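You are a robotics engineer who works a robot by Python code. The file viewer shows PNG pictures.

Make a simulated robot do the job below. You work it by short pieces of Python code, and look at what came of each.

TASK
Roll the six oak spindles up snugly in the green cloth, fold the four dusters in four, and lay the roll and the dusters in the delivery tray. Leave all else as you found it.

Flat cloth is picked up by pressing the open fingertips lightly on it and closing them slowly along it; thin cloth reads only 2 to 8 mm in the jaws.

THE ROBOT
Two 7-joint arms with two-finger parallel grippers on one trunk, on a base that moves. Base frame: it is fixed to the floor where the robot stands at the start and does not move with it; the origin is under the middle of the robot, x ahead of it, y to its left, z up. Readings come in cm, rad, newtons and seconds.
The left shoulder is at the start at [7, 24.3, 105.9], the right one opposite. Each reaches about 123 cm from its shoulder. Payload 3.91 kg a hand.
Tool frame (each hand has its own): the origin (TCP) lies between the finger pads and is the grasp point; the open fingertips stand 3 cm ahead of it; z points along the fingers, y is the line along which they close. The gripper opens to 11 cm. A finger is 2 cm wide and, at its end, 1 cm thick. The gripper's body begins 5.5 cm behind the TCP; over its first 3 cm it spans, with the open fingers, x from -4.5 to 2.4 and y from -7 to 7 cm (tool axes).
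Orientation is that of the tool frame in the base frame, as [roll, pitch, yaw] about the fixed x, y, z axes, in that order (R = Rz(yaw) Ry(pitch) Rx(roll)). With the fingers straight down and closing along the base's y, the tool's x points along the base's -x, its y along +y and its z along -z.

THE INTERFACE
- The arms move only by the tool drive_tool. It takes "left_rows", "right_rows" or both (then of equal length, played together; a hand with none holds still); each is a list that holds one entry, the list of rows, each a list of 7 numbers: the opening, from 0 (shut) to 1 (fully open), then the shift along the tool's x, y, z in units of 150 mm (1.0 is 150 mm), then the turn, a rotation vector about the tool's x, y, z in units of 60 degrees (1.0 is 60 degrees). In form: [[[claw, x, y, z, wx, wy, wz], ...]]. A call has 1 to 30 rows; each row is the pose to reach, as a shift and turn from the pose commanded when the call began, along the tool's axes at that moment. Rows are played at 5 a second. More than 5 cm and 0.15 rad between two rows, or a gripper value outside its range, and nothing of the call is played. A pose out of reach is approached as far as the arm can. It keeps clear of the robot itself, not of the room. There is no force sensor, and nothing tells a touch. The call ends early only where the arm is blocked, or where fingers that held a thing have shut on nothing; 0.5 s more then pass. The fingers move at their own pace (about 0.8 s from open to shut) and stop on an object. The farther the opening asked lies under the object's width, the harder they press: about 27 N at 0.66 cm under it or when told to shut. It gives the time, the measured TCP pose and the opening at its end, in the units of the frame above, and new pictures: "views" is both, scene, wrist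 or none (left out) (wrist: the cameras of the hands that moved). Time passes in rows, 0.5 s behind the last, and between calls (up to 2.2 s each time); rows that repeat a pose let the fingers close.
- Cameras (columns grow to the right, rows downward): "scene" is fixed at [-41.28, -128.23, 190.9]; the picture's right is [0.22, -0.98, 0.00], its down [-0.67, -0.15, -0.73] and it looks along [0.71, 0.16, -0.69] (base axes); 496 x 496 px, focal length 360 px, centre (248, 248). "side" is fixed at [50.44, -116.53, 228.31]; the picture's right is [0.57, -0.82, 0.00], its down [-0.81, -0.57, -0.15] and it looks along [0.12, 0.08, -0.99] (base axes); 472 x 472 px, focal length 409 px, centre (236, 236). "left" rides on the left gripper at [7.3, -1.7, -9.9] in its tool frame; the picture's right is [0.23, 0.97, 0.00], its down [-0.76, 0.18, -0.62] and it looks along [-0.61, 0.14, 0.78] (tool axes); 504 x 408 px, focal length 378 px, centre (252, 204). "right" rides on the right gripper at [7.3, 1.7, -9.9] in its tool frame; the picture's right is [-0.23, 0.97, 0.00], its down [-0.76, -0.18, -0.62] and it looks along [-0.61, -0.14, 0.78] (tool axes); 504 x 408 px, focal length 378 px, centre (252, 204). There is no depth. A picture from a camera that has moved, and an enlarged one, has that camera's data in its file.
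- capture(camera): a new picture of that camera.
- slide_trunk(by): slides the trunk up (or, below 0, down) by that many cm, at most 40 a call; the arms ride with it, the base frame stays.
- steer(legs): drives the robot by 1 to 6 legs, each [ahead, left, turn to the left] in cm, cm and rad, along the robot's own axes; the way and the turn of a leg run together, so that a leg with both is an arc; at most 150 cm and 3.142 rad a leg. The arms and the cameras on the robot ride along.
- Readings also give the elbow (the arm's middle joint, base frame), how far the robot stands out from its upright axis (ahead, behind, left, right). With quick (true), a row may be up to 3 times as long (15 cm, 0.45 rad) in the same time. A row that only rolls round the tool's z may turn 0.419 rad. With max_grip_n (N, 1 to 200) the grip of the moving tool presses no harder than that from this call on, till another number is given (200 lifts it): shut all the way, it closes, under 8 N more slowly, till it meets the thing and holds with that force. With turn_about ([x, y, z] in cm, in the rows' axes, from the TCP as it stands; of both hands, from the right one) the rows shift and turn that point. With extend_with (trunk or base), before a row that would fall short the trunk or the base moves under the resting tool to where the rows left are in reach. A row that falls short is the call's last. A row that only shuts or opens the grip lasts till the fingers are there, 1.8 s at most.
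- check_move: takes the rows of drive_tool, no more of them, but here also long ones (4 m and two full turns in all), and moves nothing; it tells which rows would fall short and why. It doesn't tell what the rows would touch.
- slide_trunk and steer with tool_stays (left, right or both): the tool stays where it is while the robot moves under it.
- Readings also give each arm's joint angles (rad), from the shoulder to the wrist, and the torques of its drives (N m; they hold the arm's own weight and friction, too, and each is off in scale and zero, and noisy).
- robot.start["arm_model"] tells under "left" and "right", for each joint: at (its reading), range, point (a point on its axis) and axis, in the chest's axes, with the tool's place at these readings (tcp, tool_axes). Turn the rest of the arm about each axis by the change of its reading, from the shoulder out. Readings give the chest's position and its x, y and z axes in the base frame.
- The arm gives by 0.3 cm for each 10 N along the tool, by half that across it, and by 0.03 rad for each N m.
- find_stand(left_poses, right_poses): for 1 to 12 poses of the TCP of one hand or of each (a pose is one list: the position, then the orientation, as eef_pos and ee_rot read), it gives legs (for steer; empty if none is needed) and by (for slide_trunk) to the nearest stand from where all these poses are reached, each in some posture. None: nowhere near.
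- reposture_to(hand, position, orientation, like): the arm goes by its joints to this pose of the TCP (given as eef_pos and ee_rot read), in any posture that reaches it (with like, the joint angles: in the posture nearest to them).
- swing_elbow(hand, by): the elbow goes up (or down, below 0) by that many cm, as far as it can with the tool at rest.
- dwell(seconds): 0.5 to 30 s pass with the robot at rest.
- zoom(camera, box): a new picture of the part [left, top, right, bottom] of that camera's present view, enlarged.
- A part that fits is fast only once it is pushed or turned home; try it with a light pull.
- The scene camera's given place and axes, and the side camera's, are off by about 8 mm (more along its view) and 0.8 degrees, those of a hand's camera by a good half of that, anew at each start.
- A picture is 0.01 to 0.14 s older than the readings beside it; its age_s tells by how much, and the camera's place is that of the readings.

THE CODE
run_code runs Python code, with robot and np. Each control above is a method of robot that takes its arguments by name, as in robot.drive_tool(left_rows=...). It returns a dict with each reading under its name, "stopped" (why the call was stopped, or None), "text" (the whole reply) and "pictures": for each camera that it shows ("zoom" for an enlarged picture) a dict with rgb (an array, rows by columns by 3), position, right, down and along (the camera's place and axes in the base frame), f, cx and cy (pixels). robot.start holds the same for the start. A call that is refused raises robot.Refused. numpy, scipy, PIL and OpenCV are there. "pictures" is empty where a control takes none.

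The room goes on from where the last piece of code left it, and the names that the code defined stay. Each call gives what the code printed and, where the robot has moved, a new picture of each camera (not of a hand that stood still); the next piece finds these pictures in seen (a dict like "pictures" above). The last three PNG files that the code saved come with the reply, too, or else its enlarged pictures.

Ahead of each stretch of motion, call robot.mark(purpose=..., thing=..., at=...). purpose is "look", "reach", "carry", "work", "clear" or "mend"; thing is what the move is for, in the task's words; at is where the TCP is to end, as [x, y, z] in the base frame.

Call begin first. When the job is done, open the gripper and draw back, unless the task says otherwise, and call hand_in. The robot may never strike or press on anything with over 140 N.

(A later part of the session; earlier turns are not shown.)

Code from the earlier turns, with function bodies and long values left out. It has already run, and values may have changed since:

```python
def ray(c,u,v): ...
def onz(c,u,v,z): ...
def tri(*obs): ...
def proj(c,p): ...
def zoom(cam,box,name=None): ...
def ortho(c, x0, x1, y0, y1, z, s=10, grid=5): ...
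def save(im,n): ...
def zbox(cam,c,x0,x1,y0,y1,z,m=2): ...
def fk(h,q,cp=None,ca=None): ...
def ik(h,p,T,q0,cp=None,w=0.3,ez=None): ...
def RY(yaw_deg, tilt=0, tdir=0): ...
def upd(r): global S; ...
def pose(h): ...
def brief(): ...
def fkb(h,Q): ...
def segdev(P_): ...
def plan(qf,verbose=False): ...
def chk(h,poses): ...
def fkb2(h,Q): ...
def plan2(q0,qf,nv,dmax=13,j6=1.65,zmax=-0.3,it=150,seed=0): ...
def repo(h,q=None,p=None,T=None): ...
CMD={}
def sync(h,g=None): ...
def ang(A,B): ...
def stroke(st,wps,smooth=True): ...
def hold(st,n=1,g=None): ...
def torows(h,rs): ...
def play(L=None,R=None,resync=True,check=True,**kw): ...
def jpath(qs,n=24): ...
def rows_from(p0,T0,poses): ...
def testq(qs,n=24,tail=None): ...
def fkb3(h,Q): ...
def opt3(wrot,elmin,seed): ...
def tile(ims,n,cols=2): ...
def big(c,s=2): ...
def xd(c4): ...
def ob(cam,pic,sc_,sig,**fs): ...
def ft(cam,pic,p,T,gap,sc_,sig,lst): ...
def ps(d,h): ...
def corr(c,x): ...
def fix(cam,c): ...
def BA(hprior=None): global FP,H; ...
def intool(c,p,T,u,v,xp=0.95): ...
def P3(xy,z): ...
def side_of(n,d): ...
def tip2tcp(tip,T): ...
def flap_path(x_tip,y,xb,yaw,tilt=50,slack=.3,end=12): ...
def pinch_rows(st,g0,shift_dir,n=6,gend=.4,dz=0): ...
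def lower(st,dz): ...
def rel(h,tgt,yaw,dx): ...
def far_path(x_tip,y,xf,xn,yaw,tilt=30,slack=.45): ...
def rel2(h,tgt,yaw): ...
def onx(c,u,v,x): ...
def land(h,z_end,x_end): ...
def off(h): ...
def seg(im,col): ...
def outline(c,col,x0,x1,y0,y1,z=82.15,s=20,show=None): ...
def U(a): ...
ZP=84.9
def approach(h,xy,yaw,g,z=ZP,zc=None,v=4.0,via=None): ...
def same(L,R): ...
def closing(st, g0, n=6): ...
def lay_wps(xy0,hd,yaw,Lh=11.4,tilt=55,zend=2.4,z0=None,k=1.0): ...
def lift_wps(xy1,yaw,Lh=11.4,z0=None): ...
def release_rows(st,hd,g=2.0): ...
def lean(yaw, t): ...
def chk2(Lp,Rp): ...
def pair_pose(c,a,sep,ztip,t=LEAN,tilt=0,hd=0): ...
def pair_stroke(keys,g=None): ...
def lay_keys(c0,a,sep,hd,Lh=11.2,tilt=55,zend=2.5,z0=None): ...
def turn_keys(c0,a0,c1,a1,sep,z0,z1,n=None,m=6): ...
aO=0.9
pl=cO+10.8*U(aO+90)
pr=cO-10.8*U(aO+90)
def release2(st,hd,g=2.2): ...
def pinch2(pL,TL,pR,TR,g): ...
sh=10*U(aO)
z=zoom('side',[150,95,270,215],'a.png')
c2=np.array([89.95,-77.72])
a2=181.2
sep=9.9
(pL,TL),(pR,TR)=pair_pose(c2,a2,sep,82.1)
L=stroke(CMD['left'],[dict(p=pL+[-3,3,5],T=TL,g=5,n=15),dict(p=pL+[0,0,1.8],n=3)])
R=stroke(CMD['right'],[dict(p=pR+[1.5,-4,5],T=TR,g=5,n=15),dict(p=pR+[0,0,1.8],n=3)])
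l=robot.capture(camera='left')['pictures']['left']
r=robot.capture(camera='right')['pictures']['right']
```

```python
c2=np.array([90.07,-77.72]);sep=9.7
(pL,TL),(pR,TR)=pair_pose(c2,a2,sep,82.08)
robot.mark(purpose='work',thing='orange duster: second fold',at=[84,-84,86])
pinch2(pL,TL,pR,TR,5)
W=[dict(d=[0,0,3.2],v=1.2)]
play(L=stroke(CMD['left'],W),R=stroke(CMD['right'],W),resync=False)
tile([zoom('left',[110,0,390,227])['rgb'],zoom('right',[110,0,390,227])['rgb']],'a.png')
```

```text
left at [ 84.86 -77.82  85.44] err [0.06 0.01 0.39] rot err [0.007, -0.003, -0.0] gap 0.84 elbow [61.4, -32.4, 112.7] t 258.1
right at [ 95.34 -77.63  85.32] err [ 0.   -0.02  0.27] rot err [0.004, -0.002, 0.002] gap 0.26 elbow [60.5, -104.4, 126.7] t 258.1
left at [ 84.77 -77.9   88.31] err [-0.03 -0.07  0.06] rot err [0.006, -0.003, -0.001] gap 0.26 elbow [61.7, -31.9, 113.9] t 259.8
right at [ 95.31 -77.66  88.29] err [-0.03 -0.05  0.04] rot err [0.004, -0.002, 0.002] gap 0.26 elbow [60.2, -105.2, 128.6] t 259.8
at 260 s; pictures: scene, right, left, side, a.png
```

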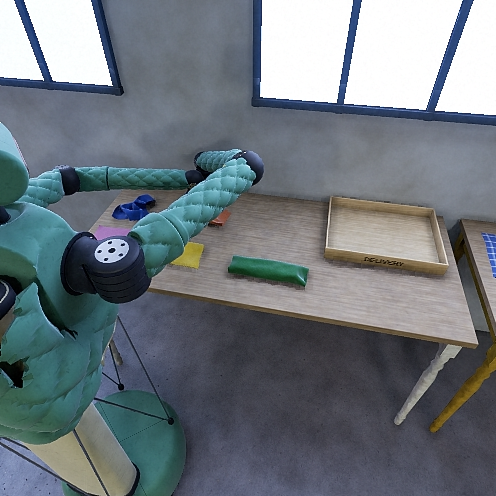

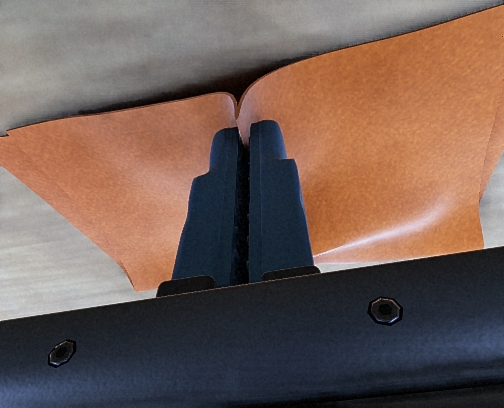

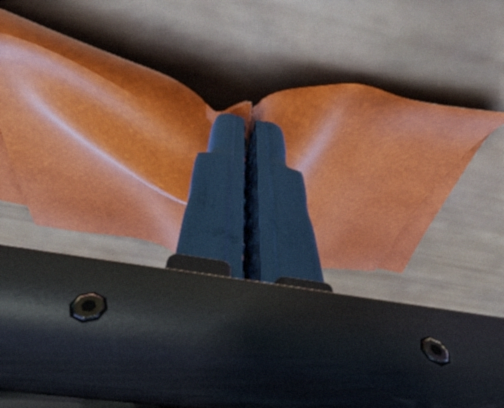

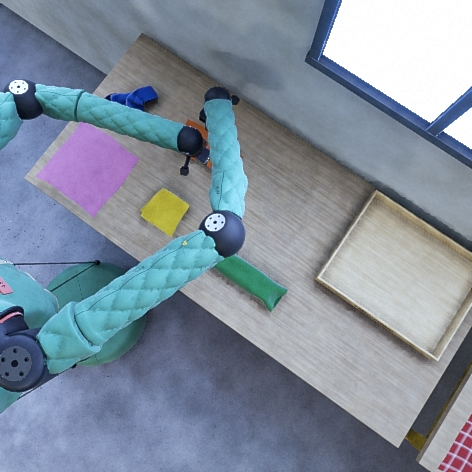

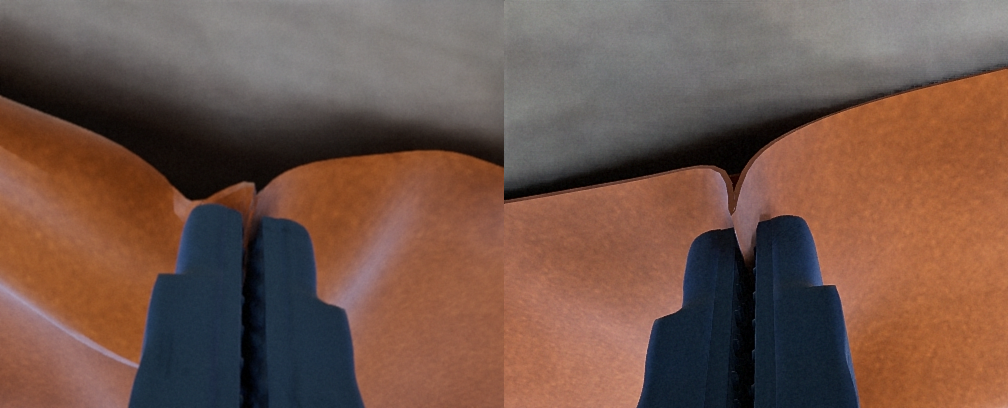

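```python
def gam(im,g=.45): return (255*(im/255.)**g).astype(np.uint8)
tile([gam(zoom('right',[180,40,320,153])['rgb']),gam(zoom('left',[180,40,320,153])['rgb'])],'a.png')
zoom('scene',[195,190,255,250],'b.png');zoom('side',[170,105,260,195],'c.png')
```

```text
at 260 s; pictures: a.png, b.png, c.png
```

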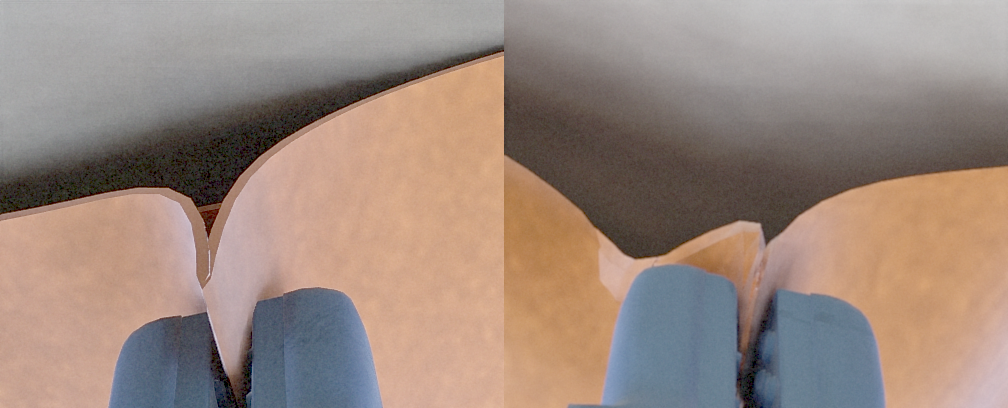

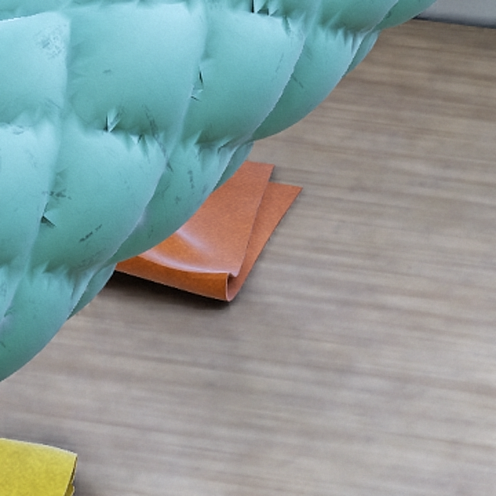

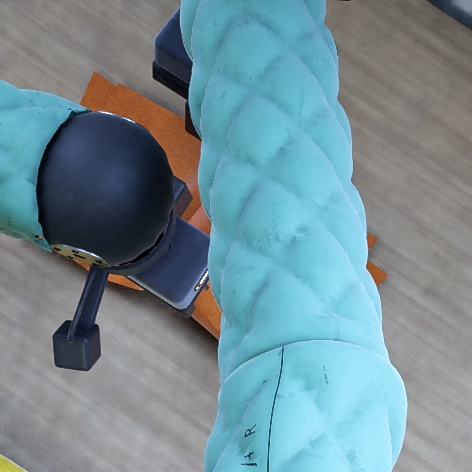

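```python
zs=fix('scene',zoom('scene',[195,190,255,250]));zd=fix('side',zoom('side',[170,105,260,195]))
print('lower R',tri((zs,302,188),(zd,388,276)),onz(zd,388,276,82.1))
print('upper R',tri((zs,273,165),(zd,375,236)),onz(zd,375,236,82.3))
print('lower L',onz(zd,96,72,82.1),'upper L',onz(zd,120,86,82.3))
zr=fix('right',zoom('right',[180,40,320,153]))
for zz in(82.1,82.6,83.2):print('lower mid',onz(zr,208,207,zz))
save(ortho(fix('right',seen['right']),80,102,-95,-61,82.15,25,grid=2),'a.png')
```

```text
lower R (array([ 94.96, -90.38,  82.11]), [0.01, 0.01]) [ 94.97 -90.36  82.1 ]
upper R (array([ 96.91, -88.  ,  82.02]), [0.1, 0.1]) [ 96.8  -87.96  82.3 ]
lower L [ 95.45 -64.47  82.1 ] upper L [ 95.52 -66.57  82.3 ]
lower mid [ 95.32 -77.29  82.1 ]
lower mid [ 95.6  -77.36  82.6 ]
lower mid [ 95.95 -77.44  83.2 ]
at 260 s; pictures: a.png
```

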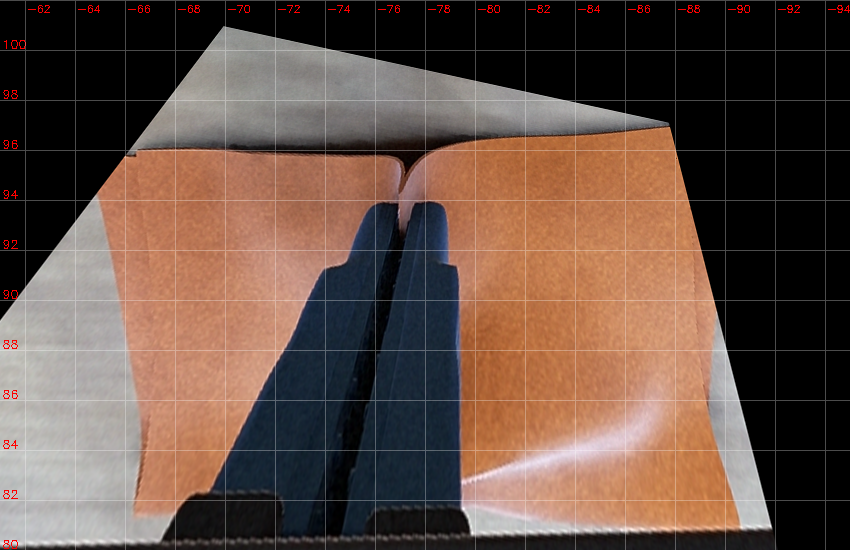

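```python
robot.mark(purpose='mend',thing='orange duster: even up its two layers',at=[93,-77.6,85])
def spread(st,g1,n=6): return [(st[0]+[0,0,.004*i],st[1],.3+(g1-.3)*i/n) for i in range(1,n+1)]
dx=np.array([-2.15,0,0])
L=stroke(CMD['left'],[dict(p=pL+dx+[0,0,1.6],v=1),dict(p=pL+dx+[0,0,.2],v=.6)]);R=stroke(CMD['right'],[dict(p=pR+dx+[0,0,1.6],v=1),dict(p=pR+dx+[0,0,.16],v=.6)]);L,R=same(L,R)
L+=spread(L[-1],5.4);R+=spread(R[-1],5.4)
L+=stroke(L[-1],[dict(d=[0,0,2.6],v=1.3)]);R+=stroke(R[-1],[dict(d=[0,0,2.6],v=1.3)])
play(L=L,R=R)
l=robot.capture(camera='left')['pictures']['left'];r=robot.capture(camera='right')['pictures']['right']
tile([ortho(fix('left',l),78,102,-94,-62,82.3,20,grid=2),ortho(fix('right',r),78,102,-94,-62,82.2,20,grid=2)],'a.png')
zoom('scene',[195,190,255,250],'b.png');zoom('side',[170,105,260,195],'c.png')
```

```text
left at [ 82.68 -77.96  87.86] err [ 0.03 -0.13 -0.01] rot err [0.0, -0.0, -0.0] gap 5.45 elbow [61.6, -31.1, 113.3] t 264.5
right at [ 93.11 -77.63  87.79] err [-0.08 -0.02 -0.04] rot err [0.002, 0.0, 0.002] gap 5.45 elbow [59.6, -106.4, 129.2] t 264.5
at 264 s; pictures: scene, right, left, side, a.png, b.png, c.png
```

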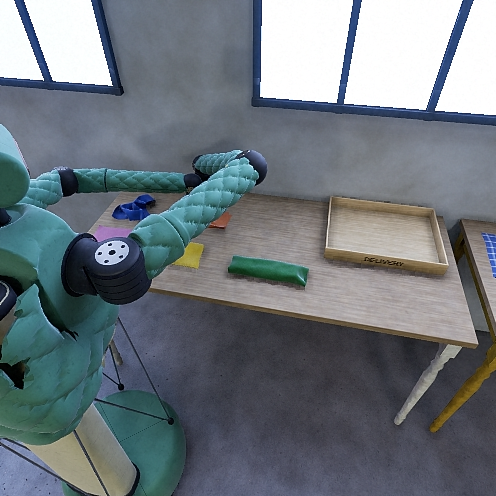

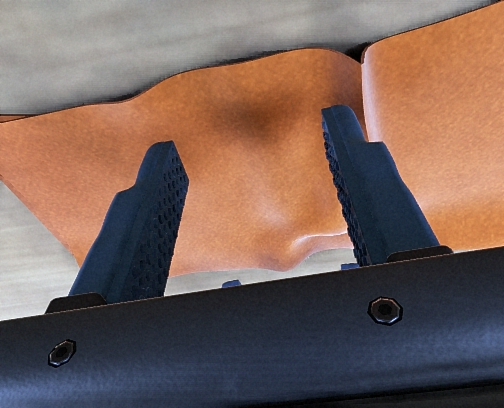

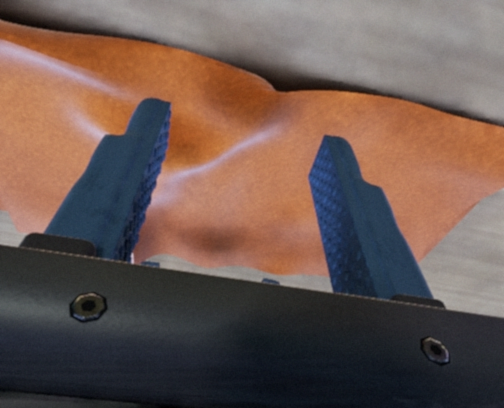

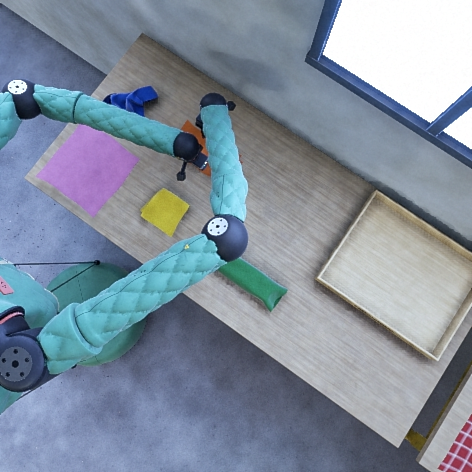

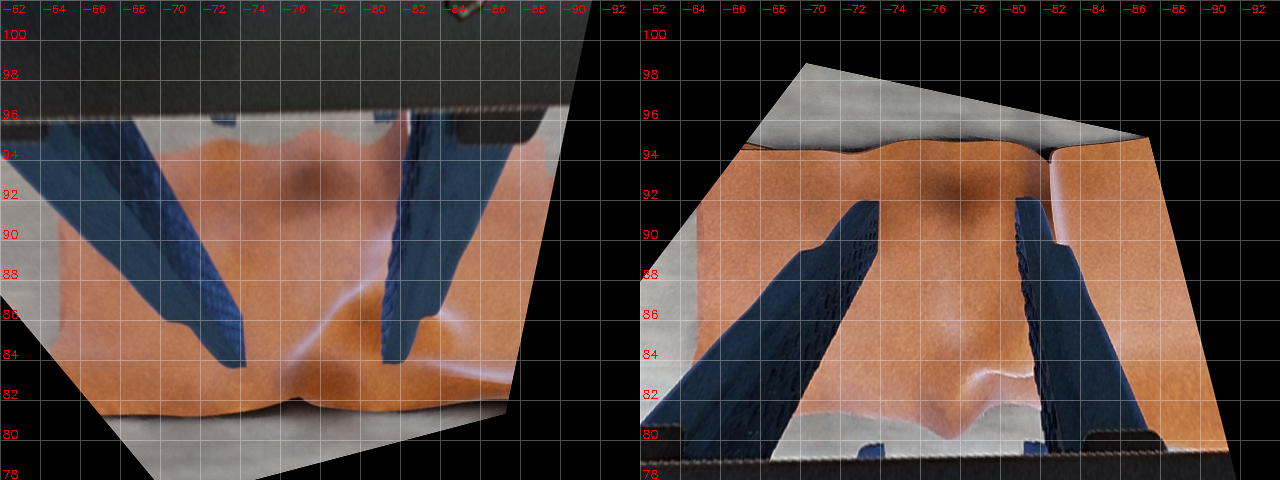

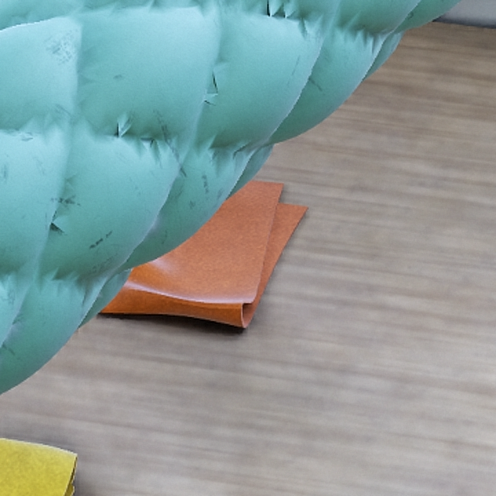

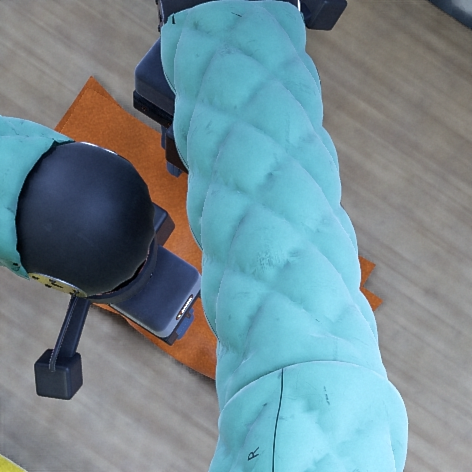

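```python
pl=np.array([82.3,-67.8]);pr=np.array([82.0,-88.3])
robot.mark(purpose='mend',thing='orange duster: redo the first fold',at=list(P3(pr,ZP)))
L=stroke(CMD['left'],[dict(p=[81,-71,90.5],T=RY(140),g=4.5,n=6),dict(p=P3(pl,89),T=RY(90),g=4,n=7)])
R=stroke(CMD['right'],[dict(p=[91,-85,90.5],T=RY(-40),g=4.5,n=6),dict(p=P3(pr,89),T=RY(-90),g=4,n=7)])
play(L=L,R=R)
l=robot.capture(camera='left')['pictures']['left'];r=robot.capture(camera='right')['pictures']['right']
tile([ortho(fix('left',l),76,98,-80,-60,82.4,28,grid=2),ortho(fix('right',r),76,98,-96,-76,82.6,28,grid=2)],'a.png')
z=zoom('side',[160,105,260,205],'c.png')
```

```text
left at [ 82.25 -67.76  89.02] err [-0.05  0.04  0.02] rot err [0.004, 0.004, 0.0] gap 3.94 elbow [60.9, -22.6, 117.6] t 267.9
right at [ 82.01 -88.33  88.99] err [ 0.01 -0.03 -0.01] rot err [0.003, -0.004, -0.0] gap 3.94 elbow [50.1, -121.0, 131.1] t 267.9
at 268 s; pictures: scene, right, left, side, a.png, c.png
```

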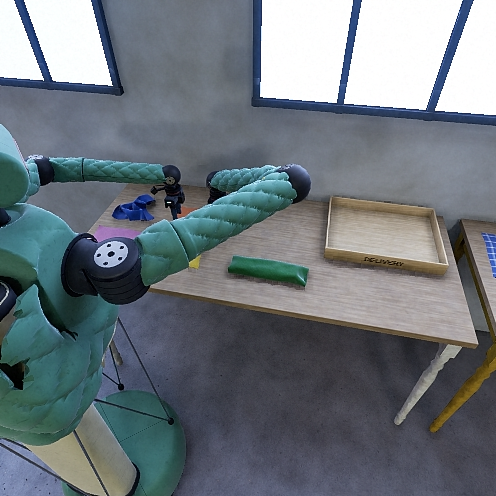

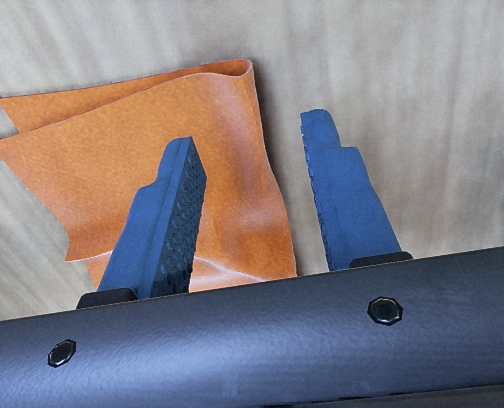

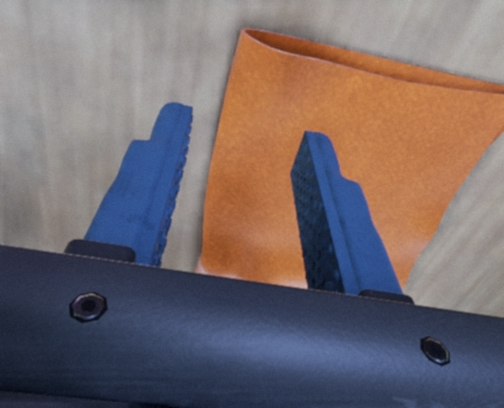

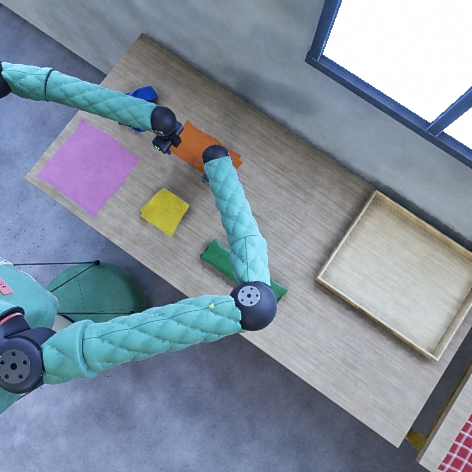

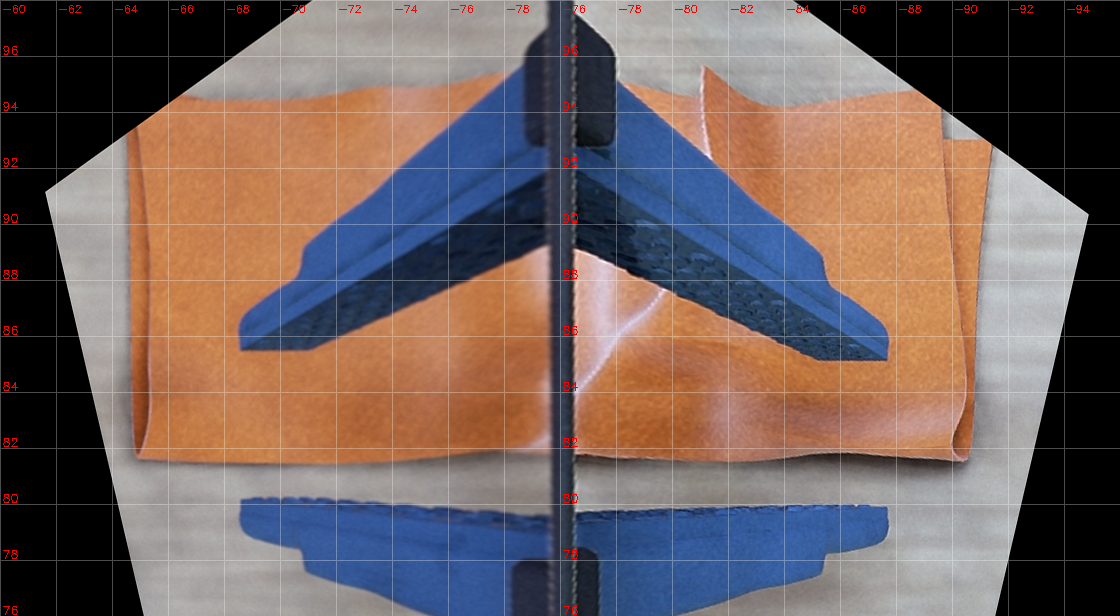

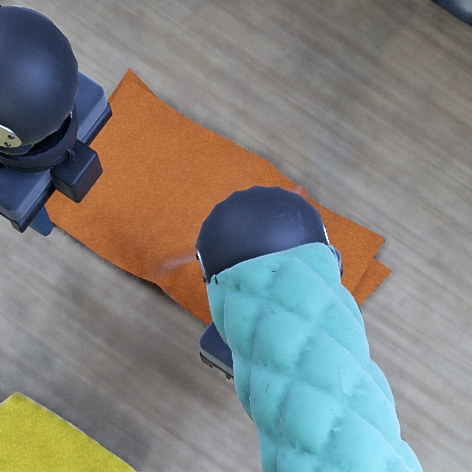

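```python
zd=fix('side',z)
print('L corner',onz(zd,129,68,82.15),'upper R',onz(zd,385,239,82.25),'lower R',onz(zd,392,270,82.1))
zl=zoom('side',[178,112,208,142],'a.png')
save(ortho(zd,78,100,-95,-61,82.2,28,grid=2),'b.png')
```

```text
L corner [ 95.01 -64.34  82.15] upper R [ 95.04 -89.21  82.25] lower R [ 93.31 -91.09  82.1 ]
at 268 s; pictures: a.png, b.png
```

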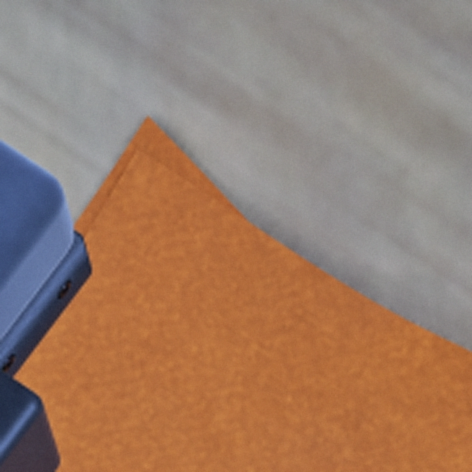

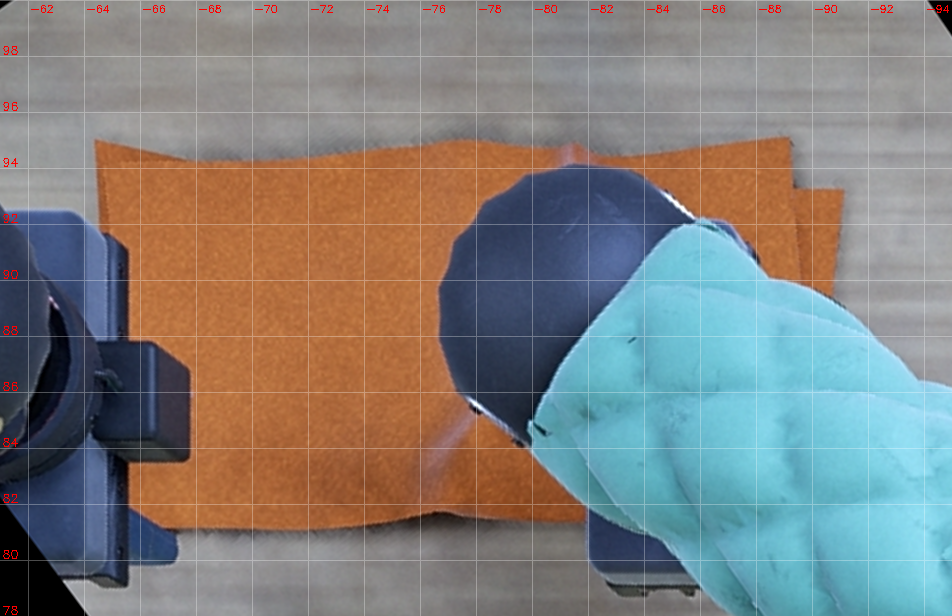

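```python
pl=np.array([88.0,-68.0]);pr=np.array([89.3,-86.8])
L=stroke(CMD['left'],[dict(p=P3(pl,87.5),g=4,v=2.5),dict(p=P3(pl,85.1),v=.9)])
R=stroke(CMD['right'],[dict(p=P3(pr,87.5),g=4,v=2.5),dict(p=P3(pr,85.1),v=.9)]);L,R=same(L,R)
L+=stroke(L[-1],[dict(d=[-.3,0,0],n=5)]);R+=stroke(R[-1],[dict(d=[-1.5,-1.55,0],T=RY(-95.5),n=5)])
L+=stroke(L[-1],[dict(d=[0,0,3],v=1.5)]);R+=stroke(R[-1],[dict(d=[0,0,3],v=1.5)])
play(L=L,R=R)
l=robot.capture(camera='left')['pictures']['left'];r=robot.capture(camera='right')['pictures']['right']
tile([ortho(fix('left',l),76,98,-80,-60,82.3,28,grid=2),ortho(fix('right',r),76,98,-96,-76,82.3,28,grid=2)],'a.png')
z=zoom('side',[160,105,260,205]);save(ortho(fix('side',z),78,100,-95,-61,82.2,28,grid=2),'b.png')
```

```text
left at [ 87.7  -68.07  88.15] err [ 0.   -0.07  0.05] rot err [0.0, 0.0, 0.0] gap 3.94 elbow [61.5, -25.4, 117.0] t 272.1
right at [ 87.8  -88.33  88.16] err [0.   0.02 0.06] rot err [-0.002, 0.004, -0.0] gap 3.94 elbow [52.8, -118.0, 129.9] t 272.1
at 272 s; pictures: scene, right, left, side, a.png, b.png
```

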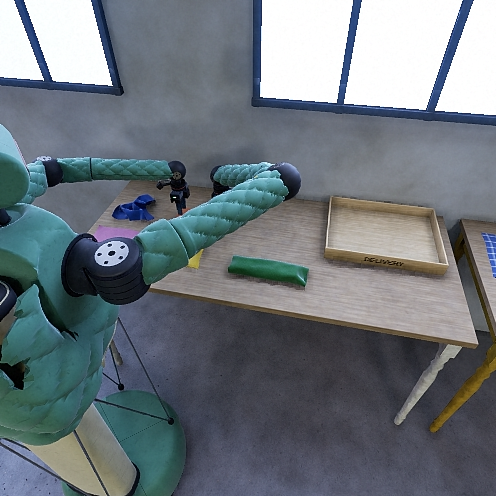

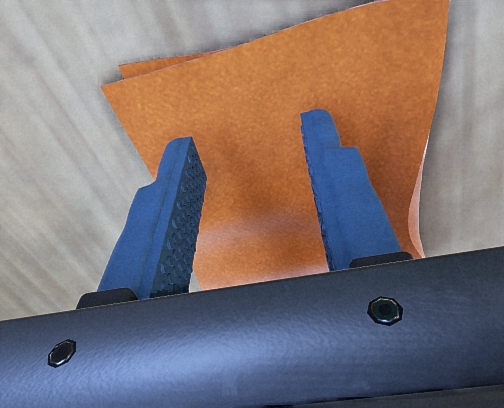

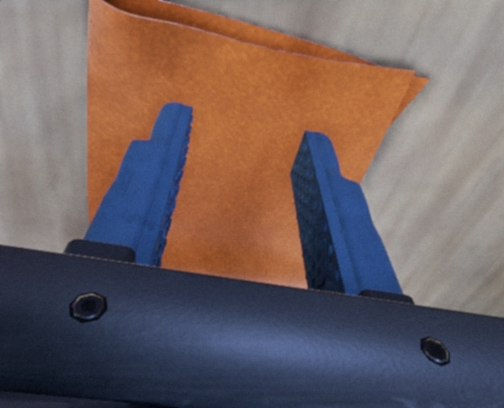

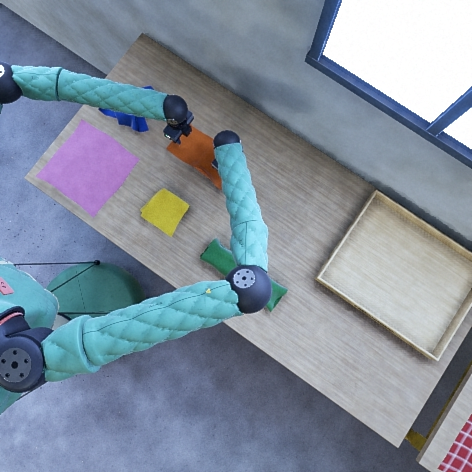

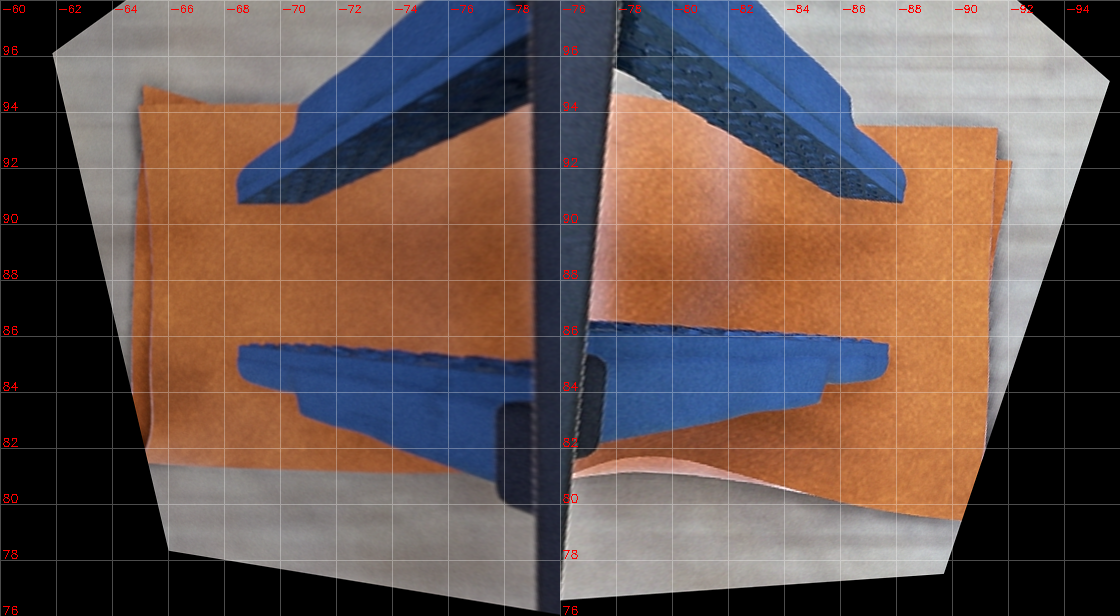

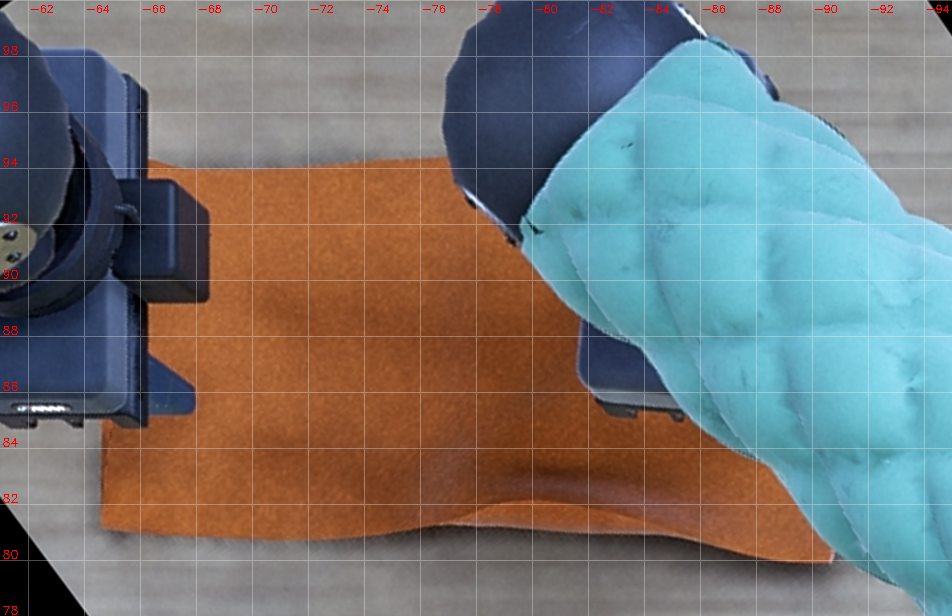

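```python
c2=np.array([86.85,-77.95]);a2=177.2;sep=8.9;LEAN2=10
robot.mark(purpose='reach',thing='orange duster, second fold line',at=[92,-78.2,85])
(pL,TL),(pR,TR)=pair_pose(c2,a2,sep,82.12,t=LEAN2)
L=stroke(CMD['left'],[dict(p=pL+[-2.5,3,4.5],T=TL,g=5.5,n=12),dict(p=pL+[0,0,1.6],n=3)])
R=stroke(CMD['right'],[dict(p=pR+[2.5,-3,4.5],T=TR,g=5.5,n=12),dict(p=pR+[0,0,1.6],n=3)])
play(L=L,R=R)
robot.mark(purpose='work',thing='orange duster: second fold',at=[84,-84,86])
pinch2(pL,TL,pR,TR,5.5)
tile([gam(zoom('right',[110,0,390,227])['rgb'],.7),gam(zoom('left',[110,0,390,227])['rgb'],.7)],'a.png')
zoom('scene',[195,190,255,250],'b.png');zoom('side',[160,105,260,205],'c.png')
```

```text
left at [ 81.91 -77.65  86.72] err [0.03 0.06 0.05] rot err [-0.006, -0.0, -0.006] gap 5.45 elbow [61.2, -30.2, 112.5] t 275.7
right at [ 91.79 -78.2   86.66] err [-0.03 -0.01 -0.01] rot err [-0.002, -0.001, 0.0] gap 5.54 elbow [58.7, -108.5, 125.1] t 275.7
left at [ 81.89 -77.65  85.32] err [0.01 0.06 0.25] rot err [0.005, -0.009, 0.002] gap 0.32 elbow [61.0, -30.6, 111.7] t 280.5
right at [ 91.87 -78.15  85.35] err [0.05 0.04 0.28] rot err [-0.002, -0.005, -0.003] gap 0.26 elbow [58.8, -108.2, 124.1] t 280.5
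at 281 s; pictures: scene, right, left, side, a.png, b.png, c.png
```

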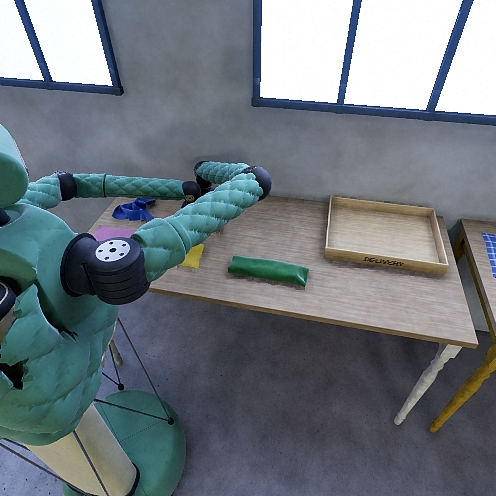

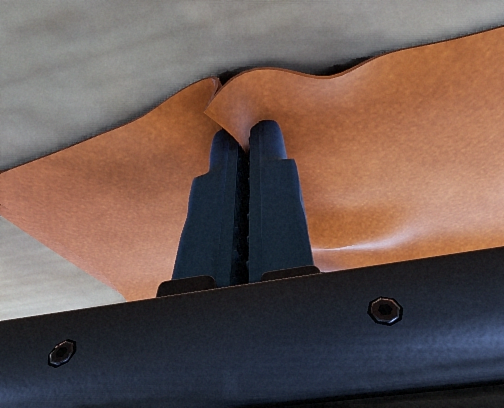

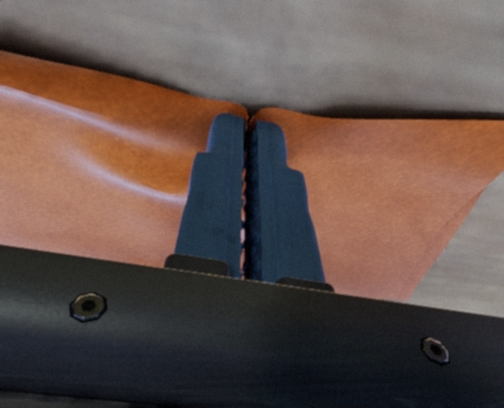

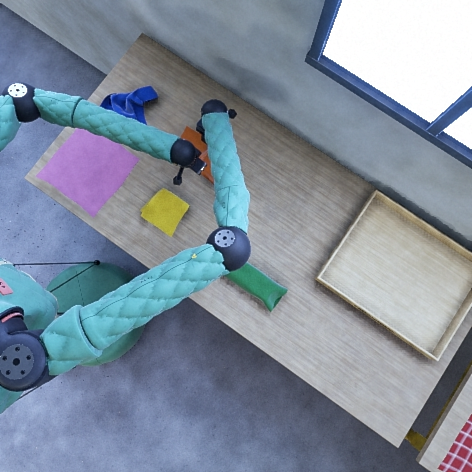

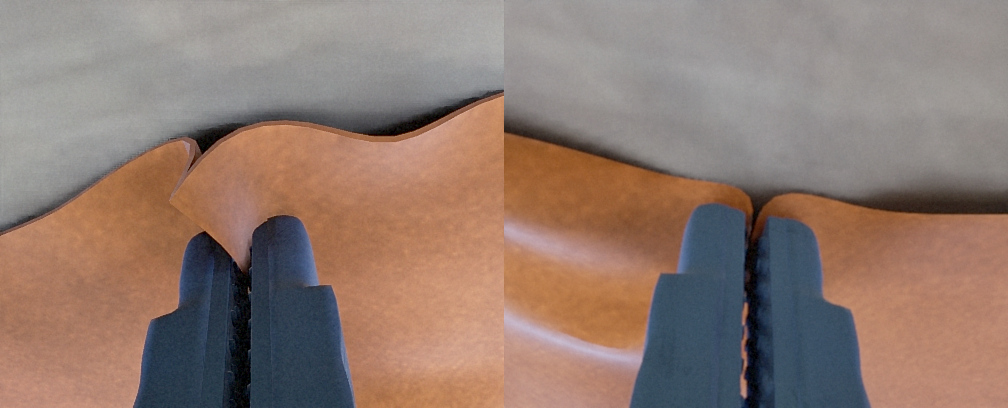

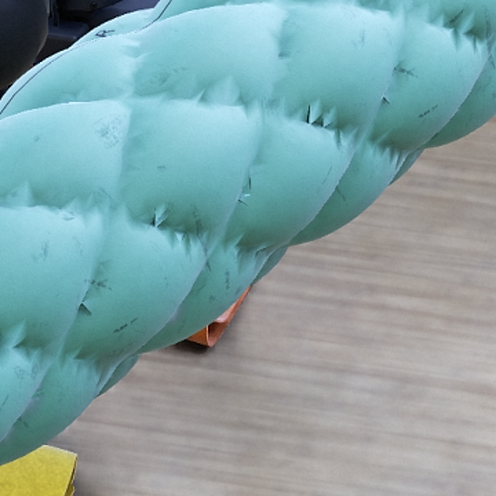

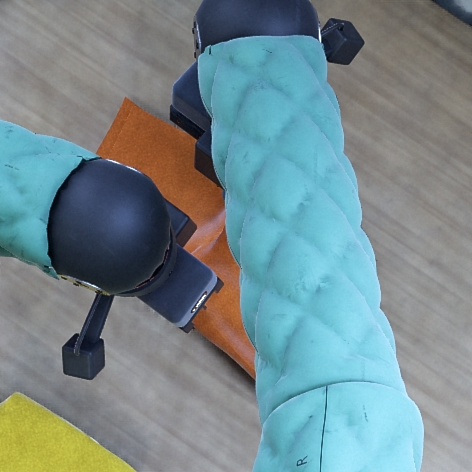

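```python
W=[dict(d=[0,0,3.2],v=1.2)]
play(L=stroke(CMD['left'],W),R=stroke(CMD['right'],W),resync=False)
tile([gam(zoom('right',[150,20,350,182])['rgb'],.5),gam(zoom('left',[150,20,350,182])['rgb'],.5)],'a.png')
zoom('scene',[195,190,255,250],'b.png');zoom('side',[160,105,260,205],'c.png')
```

```text
left at [ 81.81 -77.71  88.21] err [-0.07 -0.   -0.06] rot err [0.005, -0.006, 0.003] gap 0.29 elbow [61.3, -30.2, 113.1] t 282.0
right at [ 91.92 -78.22  88.33] err [ 0.1  -0.03  0.06] rot err [0.0, 0.0, -0.002] gap 0.23 elbow [58.6, -108.8, 126.0] t 282.0
at 282 s; pictures: scene, right, left, side, a.png, b.png, c.png
```

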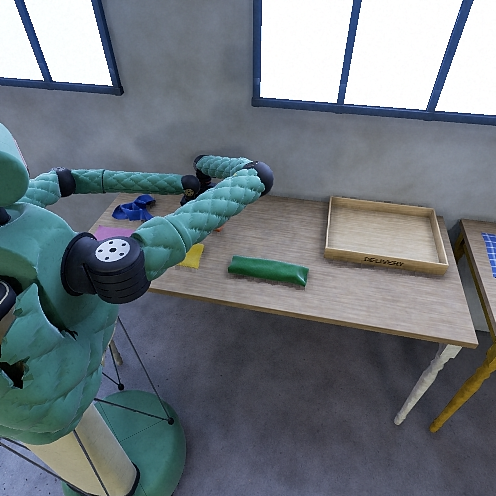

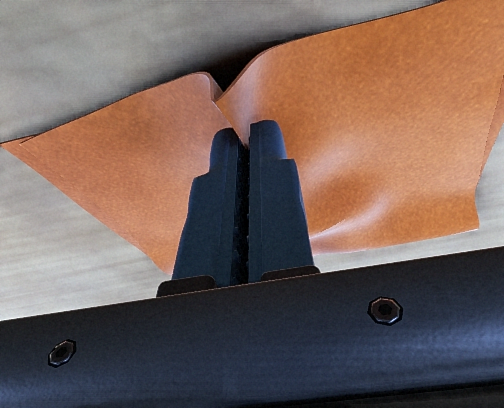

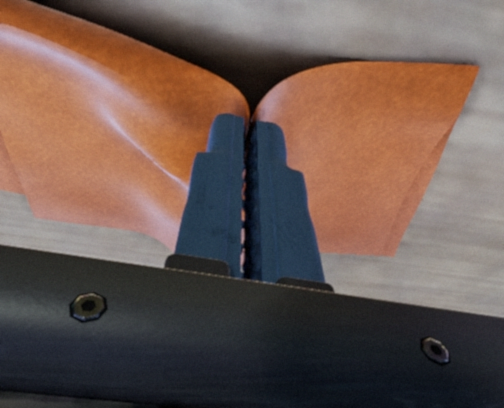

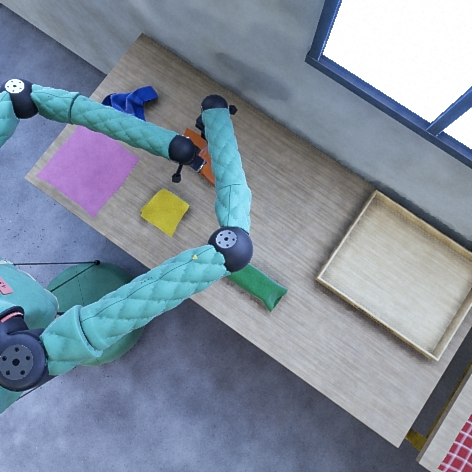

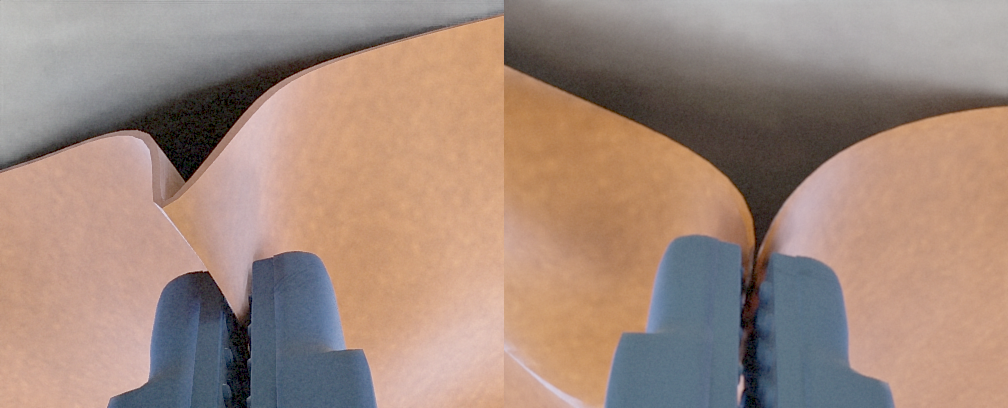

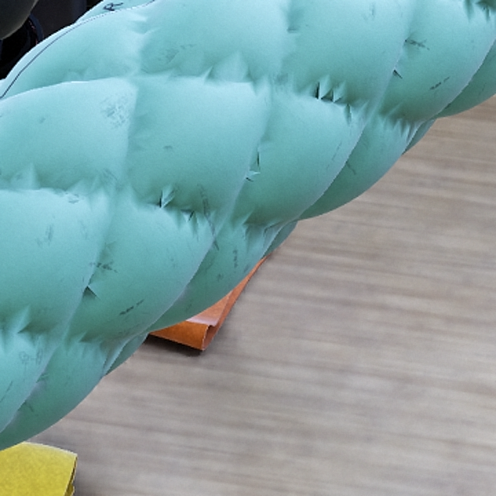

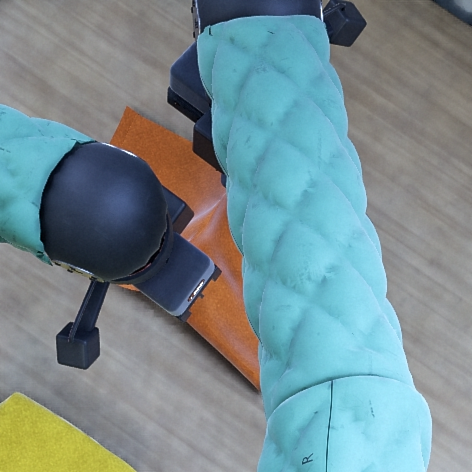

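```python
W=[dict(d=[0,0,10.2],v=2.2)]
play(L=stroke(CMD['left'],W),R=stroke(CMD['right'],W))
tile([zoom('right',[110,0,390,227])['rgb'],zoom('left',[110,0,390,227])['rgb']],'a.png')
zoom('scene',[180,180,250,250],'b.png')
```

```text
left at [ 81.85 -77.73  98.42] err [-0.03 -0.02 -0.05] rot err [0.005, -0.006, 0.003] gap 0.29 elbow [62.4, -29.5, 118.3] t 283.9
right at [ 91.87 -78.21  98.48] err [ 0.05 -0.02  0.01] rot err [0.0, 0.0, -0.003] gap 0.23 elbow [57.6, -110.3, 131.1] t 283.9
at 285 s; pictures: scene, right, left, side, a.png, b.png
```

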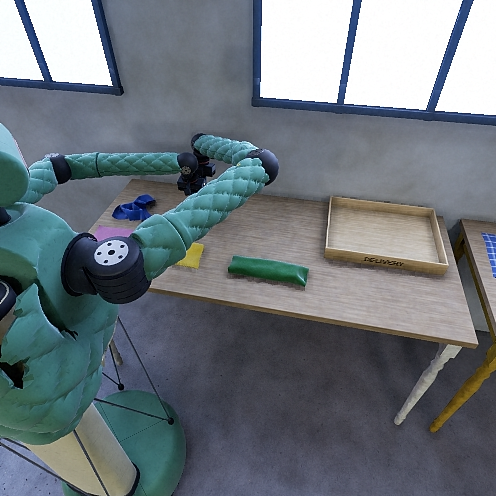

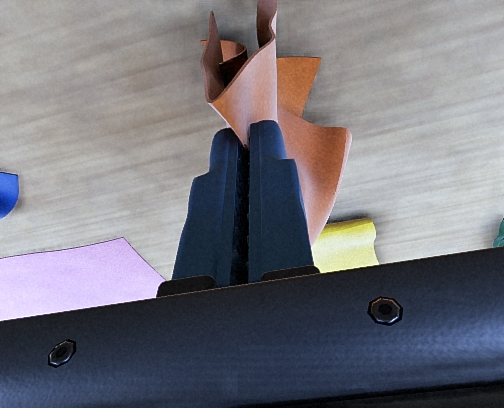

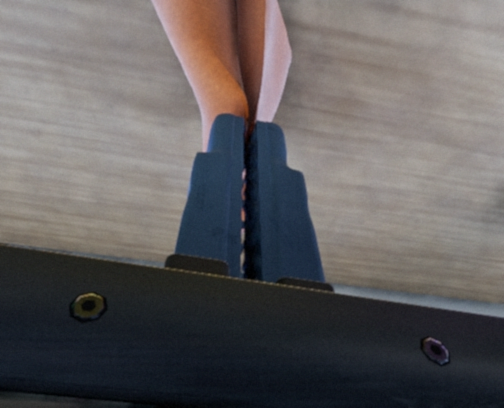

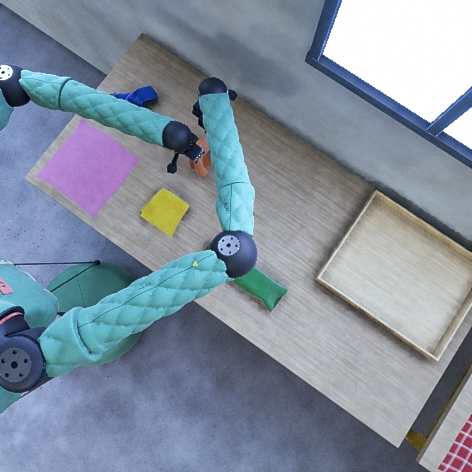

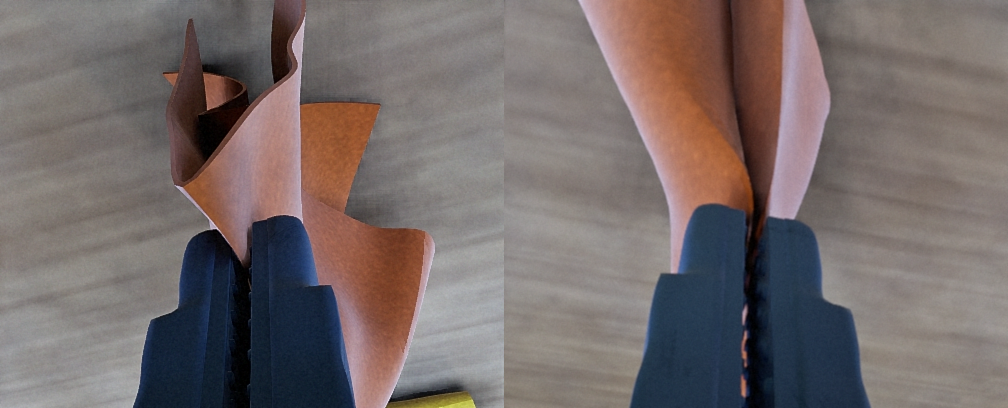

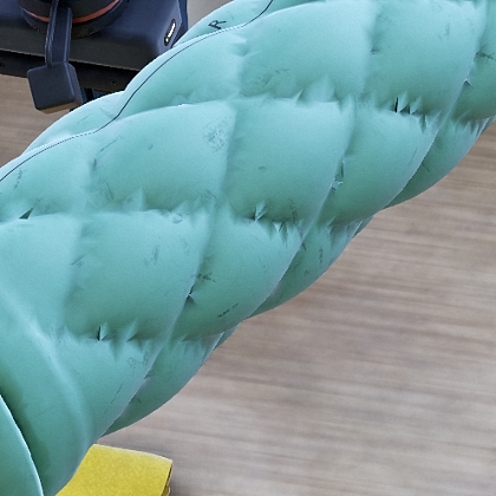

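```python
robot.mark(purpose='mend',thing='orange duster: open it out again',at=[104,-78,87])
L=stroke(CMD['left'],[dict(d=[0,0,.2],g=3,n=2)],smooth=False);L+=stroke(L[-1],[dict(d=[-3,3,4],v=2),dict(p=[72,-52,101],T=RY(100),g=3.6)])
R=hold(CMD['right'],4);R+=stroke(R[-1],[dict(d=[1,0,8],v=2.5),dict(p=[88,-78,113],T=RY(0),v=3),dict(p=[78,-78,113.5],v=2.5)])
play(L=L,R=R)
zoom('scene',[140,160,250,270],'b.png');zoom('side',[120,105,240,225],'c.png')
```

```text
left at [ 71.9  -51.95 100.95] err [-0.1   0.05 -0.05] rot err [-0.005, -0.0, -0.0] gap 3.71 elbow [53.2, -4.9, 121.9] t 289.3
right at [ 77.98 -77.92 113.54] err [-0.02  0.08  0.04] rot err [0.0, 0.002, 0.003] gap 0.23 elbow [49.7, -119.5, 139.9] t 289.3
at 291 s; pictures: scene, right, left, side, b.png, c.png
```

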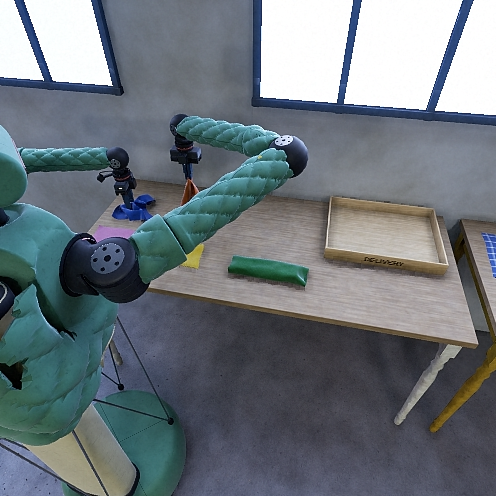

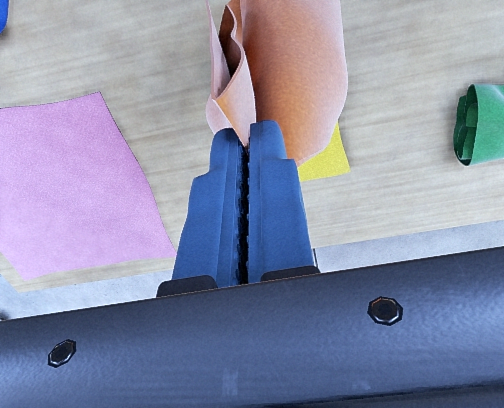

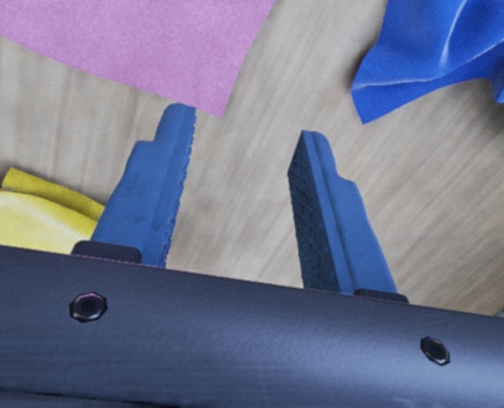

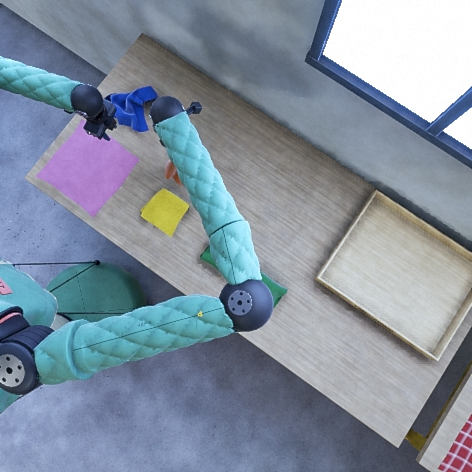

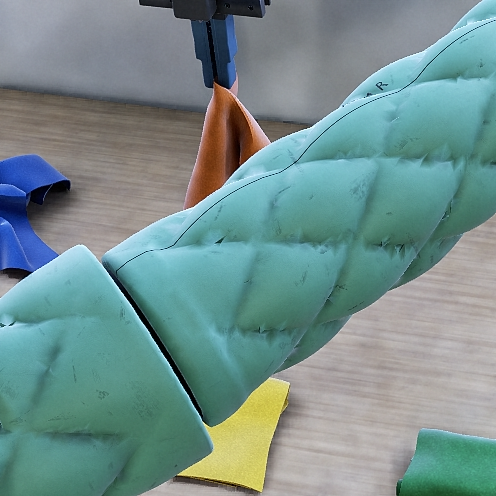

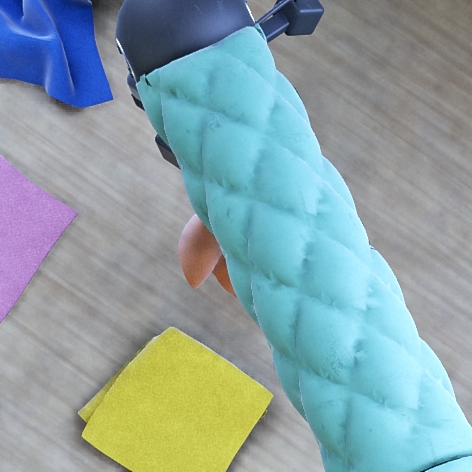

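```python
R=stroke(CMD['right'],[dict(p=[82,-78,110],v=2.5),dict(p=[92,-78,101],v=3),dict(p=[102,-78,90],v=3),dict(p=[106,-78,86.8],v=2)])
R+=stroke(R[-1],[dict(d=[.2,0,0],g=4,n=3)],smooth=False)
R+=stroke(R[-1],[dict(d=[0,-1,7],v=2.5),dict(p=[90,-98,98],T=RY(-70),g=3.6)])
play(R=R)
z=zoom('side',[150,90,270,210],'c.png');save(ortho(fix('side',z),70,112,-96,-60,82.3,22,grid=2),'b.png')
```

```text
STOPPED stopped in row 17 (right hand): the arm was blocked; the commanded pose is now the measured one
t 296.4 stopped stopped in row 17 (right hand): the arm was blocked; the commanded pose is now the measured one base [2.29, -60.68, 0.008]
  left [71.95, -51.87, 100.93] [-3.138, 0.005, 1.749] gap 3.71 elbow [53.2, -4.9, 121.9] q [1.45, 0.679, -1.552, 1.979, 1.456, -1.55, -0.103]
  right [104.94, -78.0, 87.72] [3.142, -0.005, -0.005] gap 0.23 elbow [61.6, -100.8, 123.1] q [1.517, 0.372, -1.911, 0.953, 1.733, -1.236, -2.562]
Traceback (most recent call last):
  File "code83", line 5, in <module>
    play(R=R)
    ~~~~^^^^^
  File "code14", line 40, in play
    print('STOPPED',r['stopped']);brief();raise RuntimeError('stopped')
                                          ^^^^^^^^^^^^^^^^^^^^^^^^^^^^^
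RuntimeError: stopped
at 296 s; pictures: scene, right, side
```

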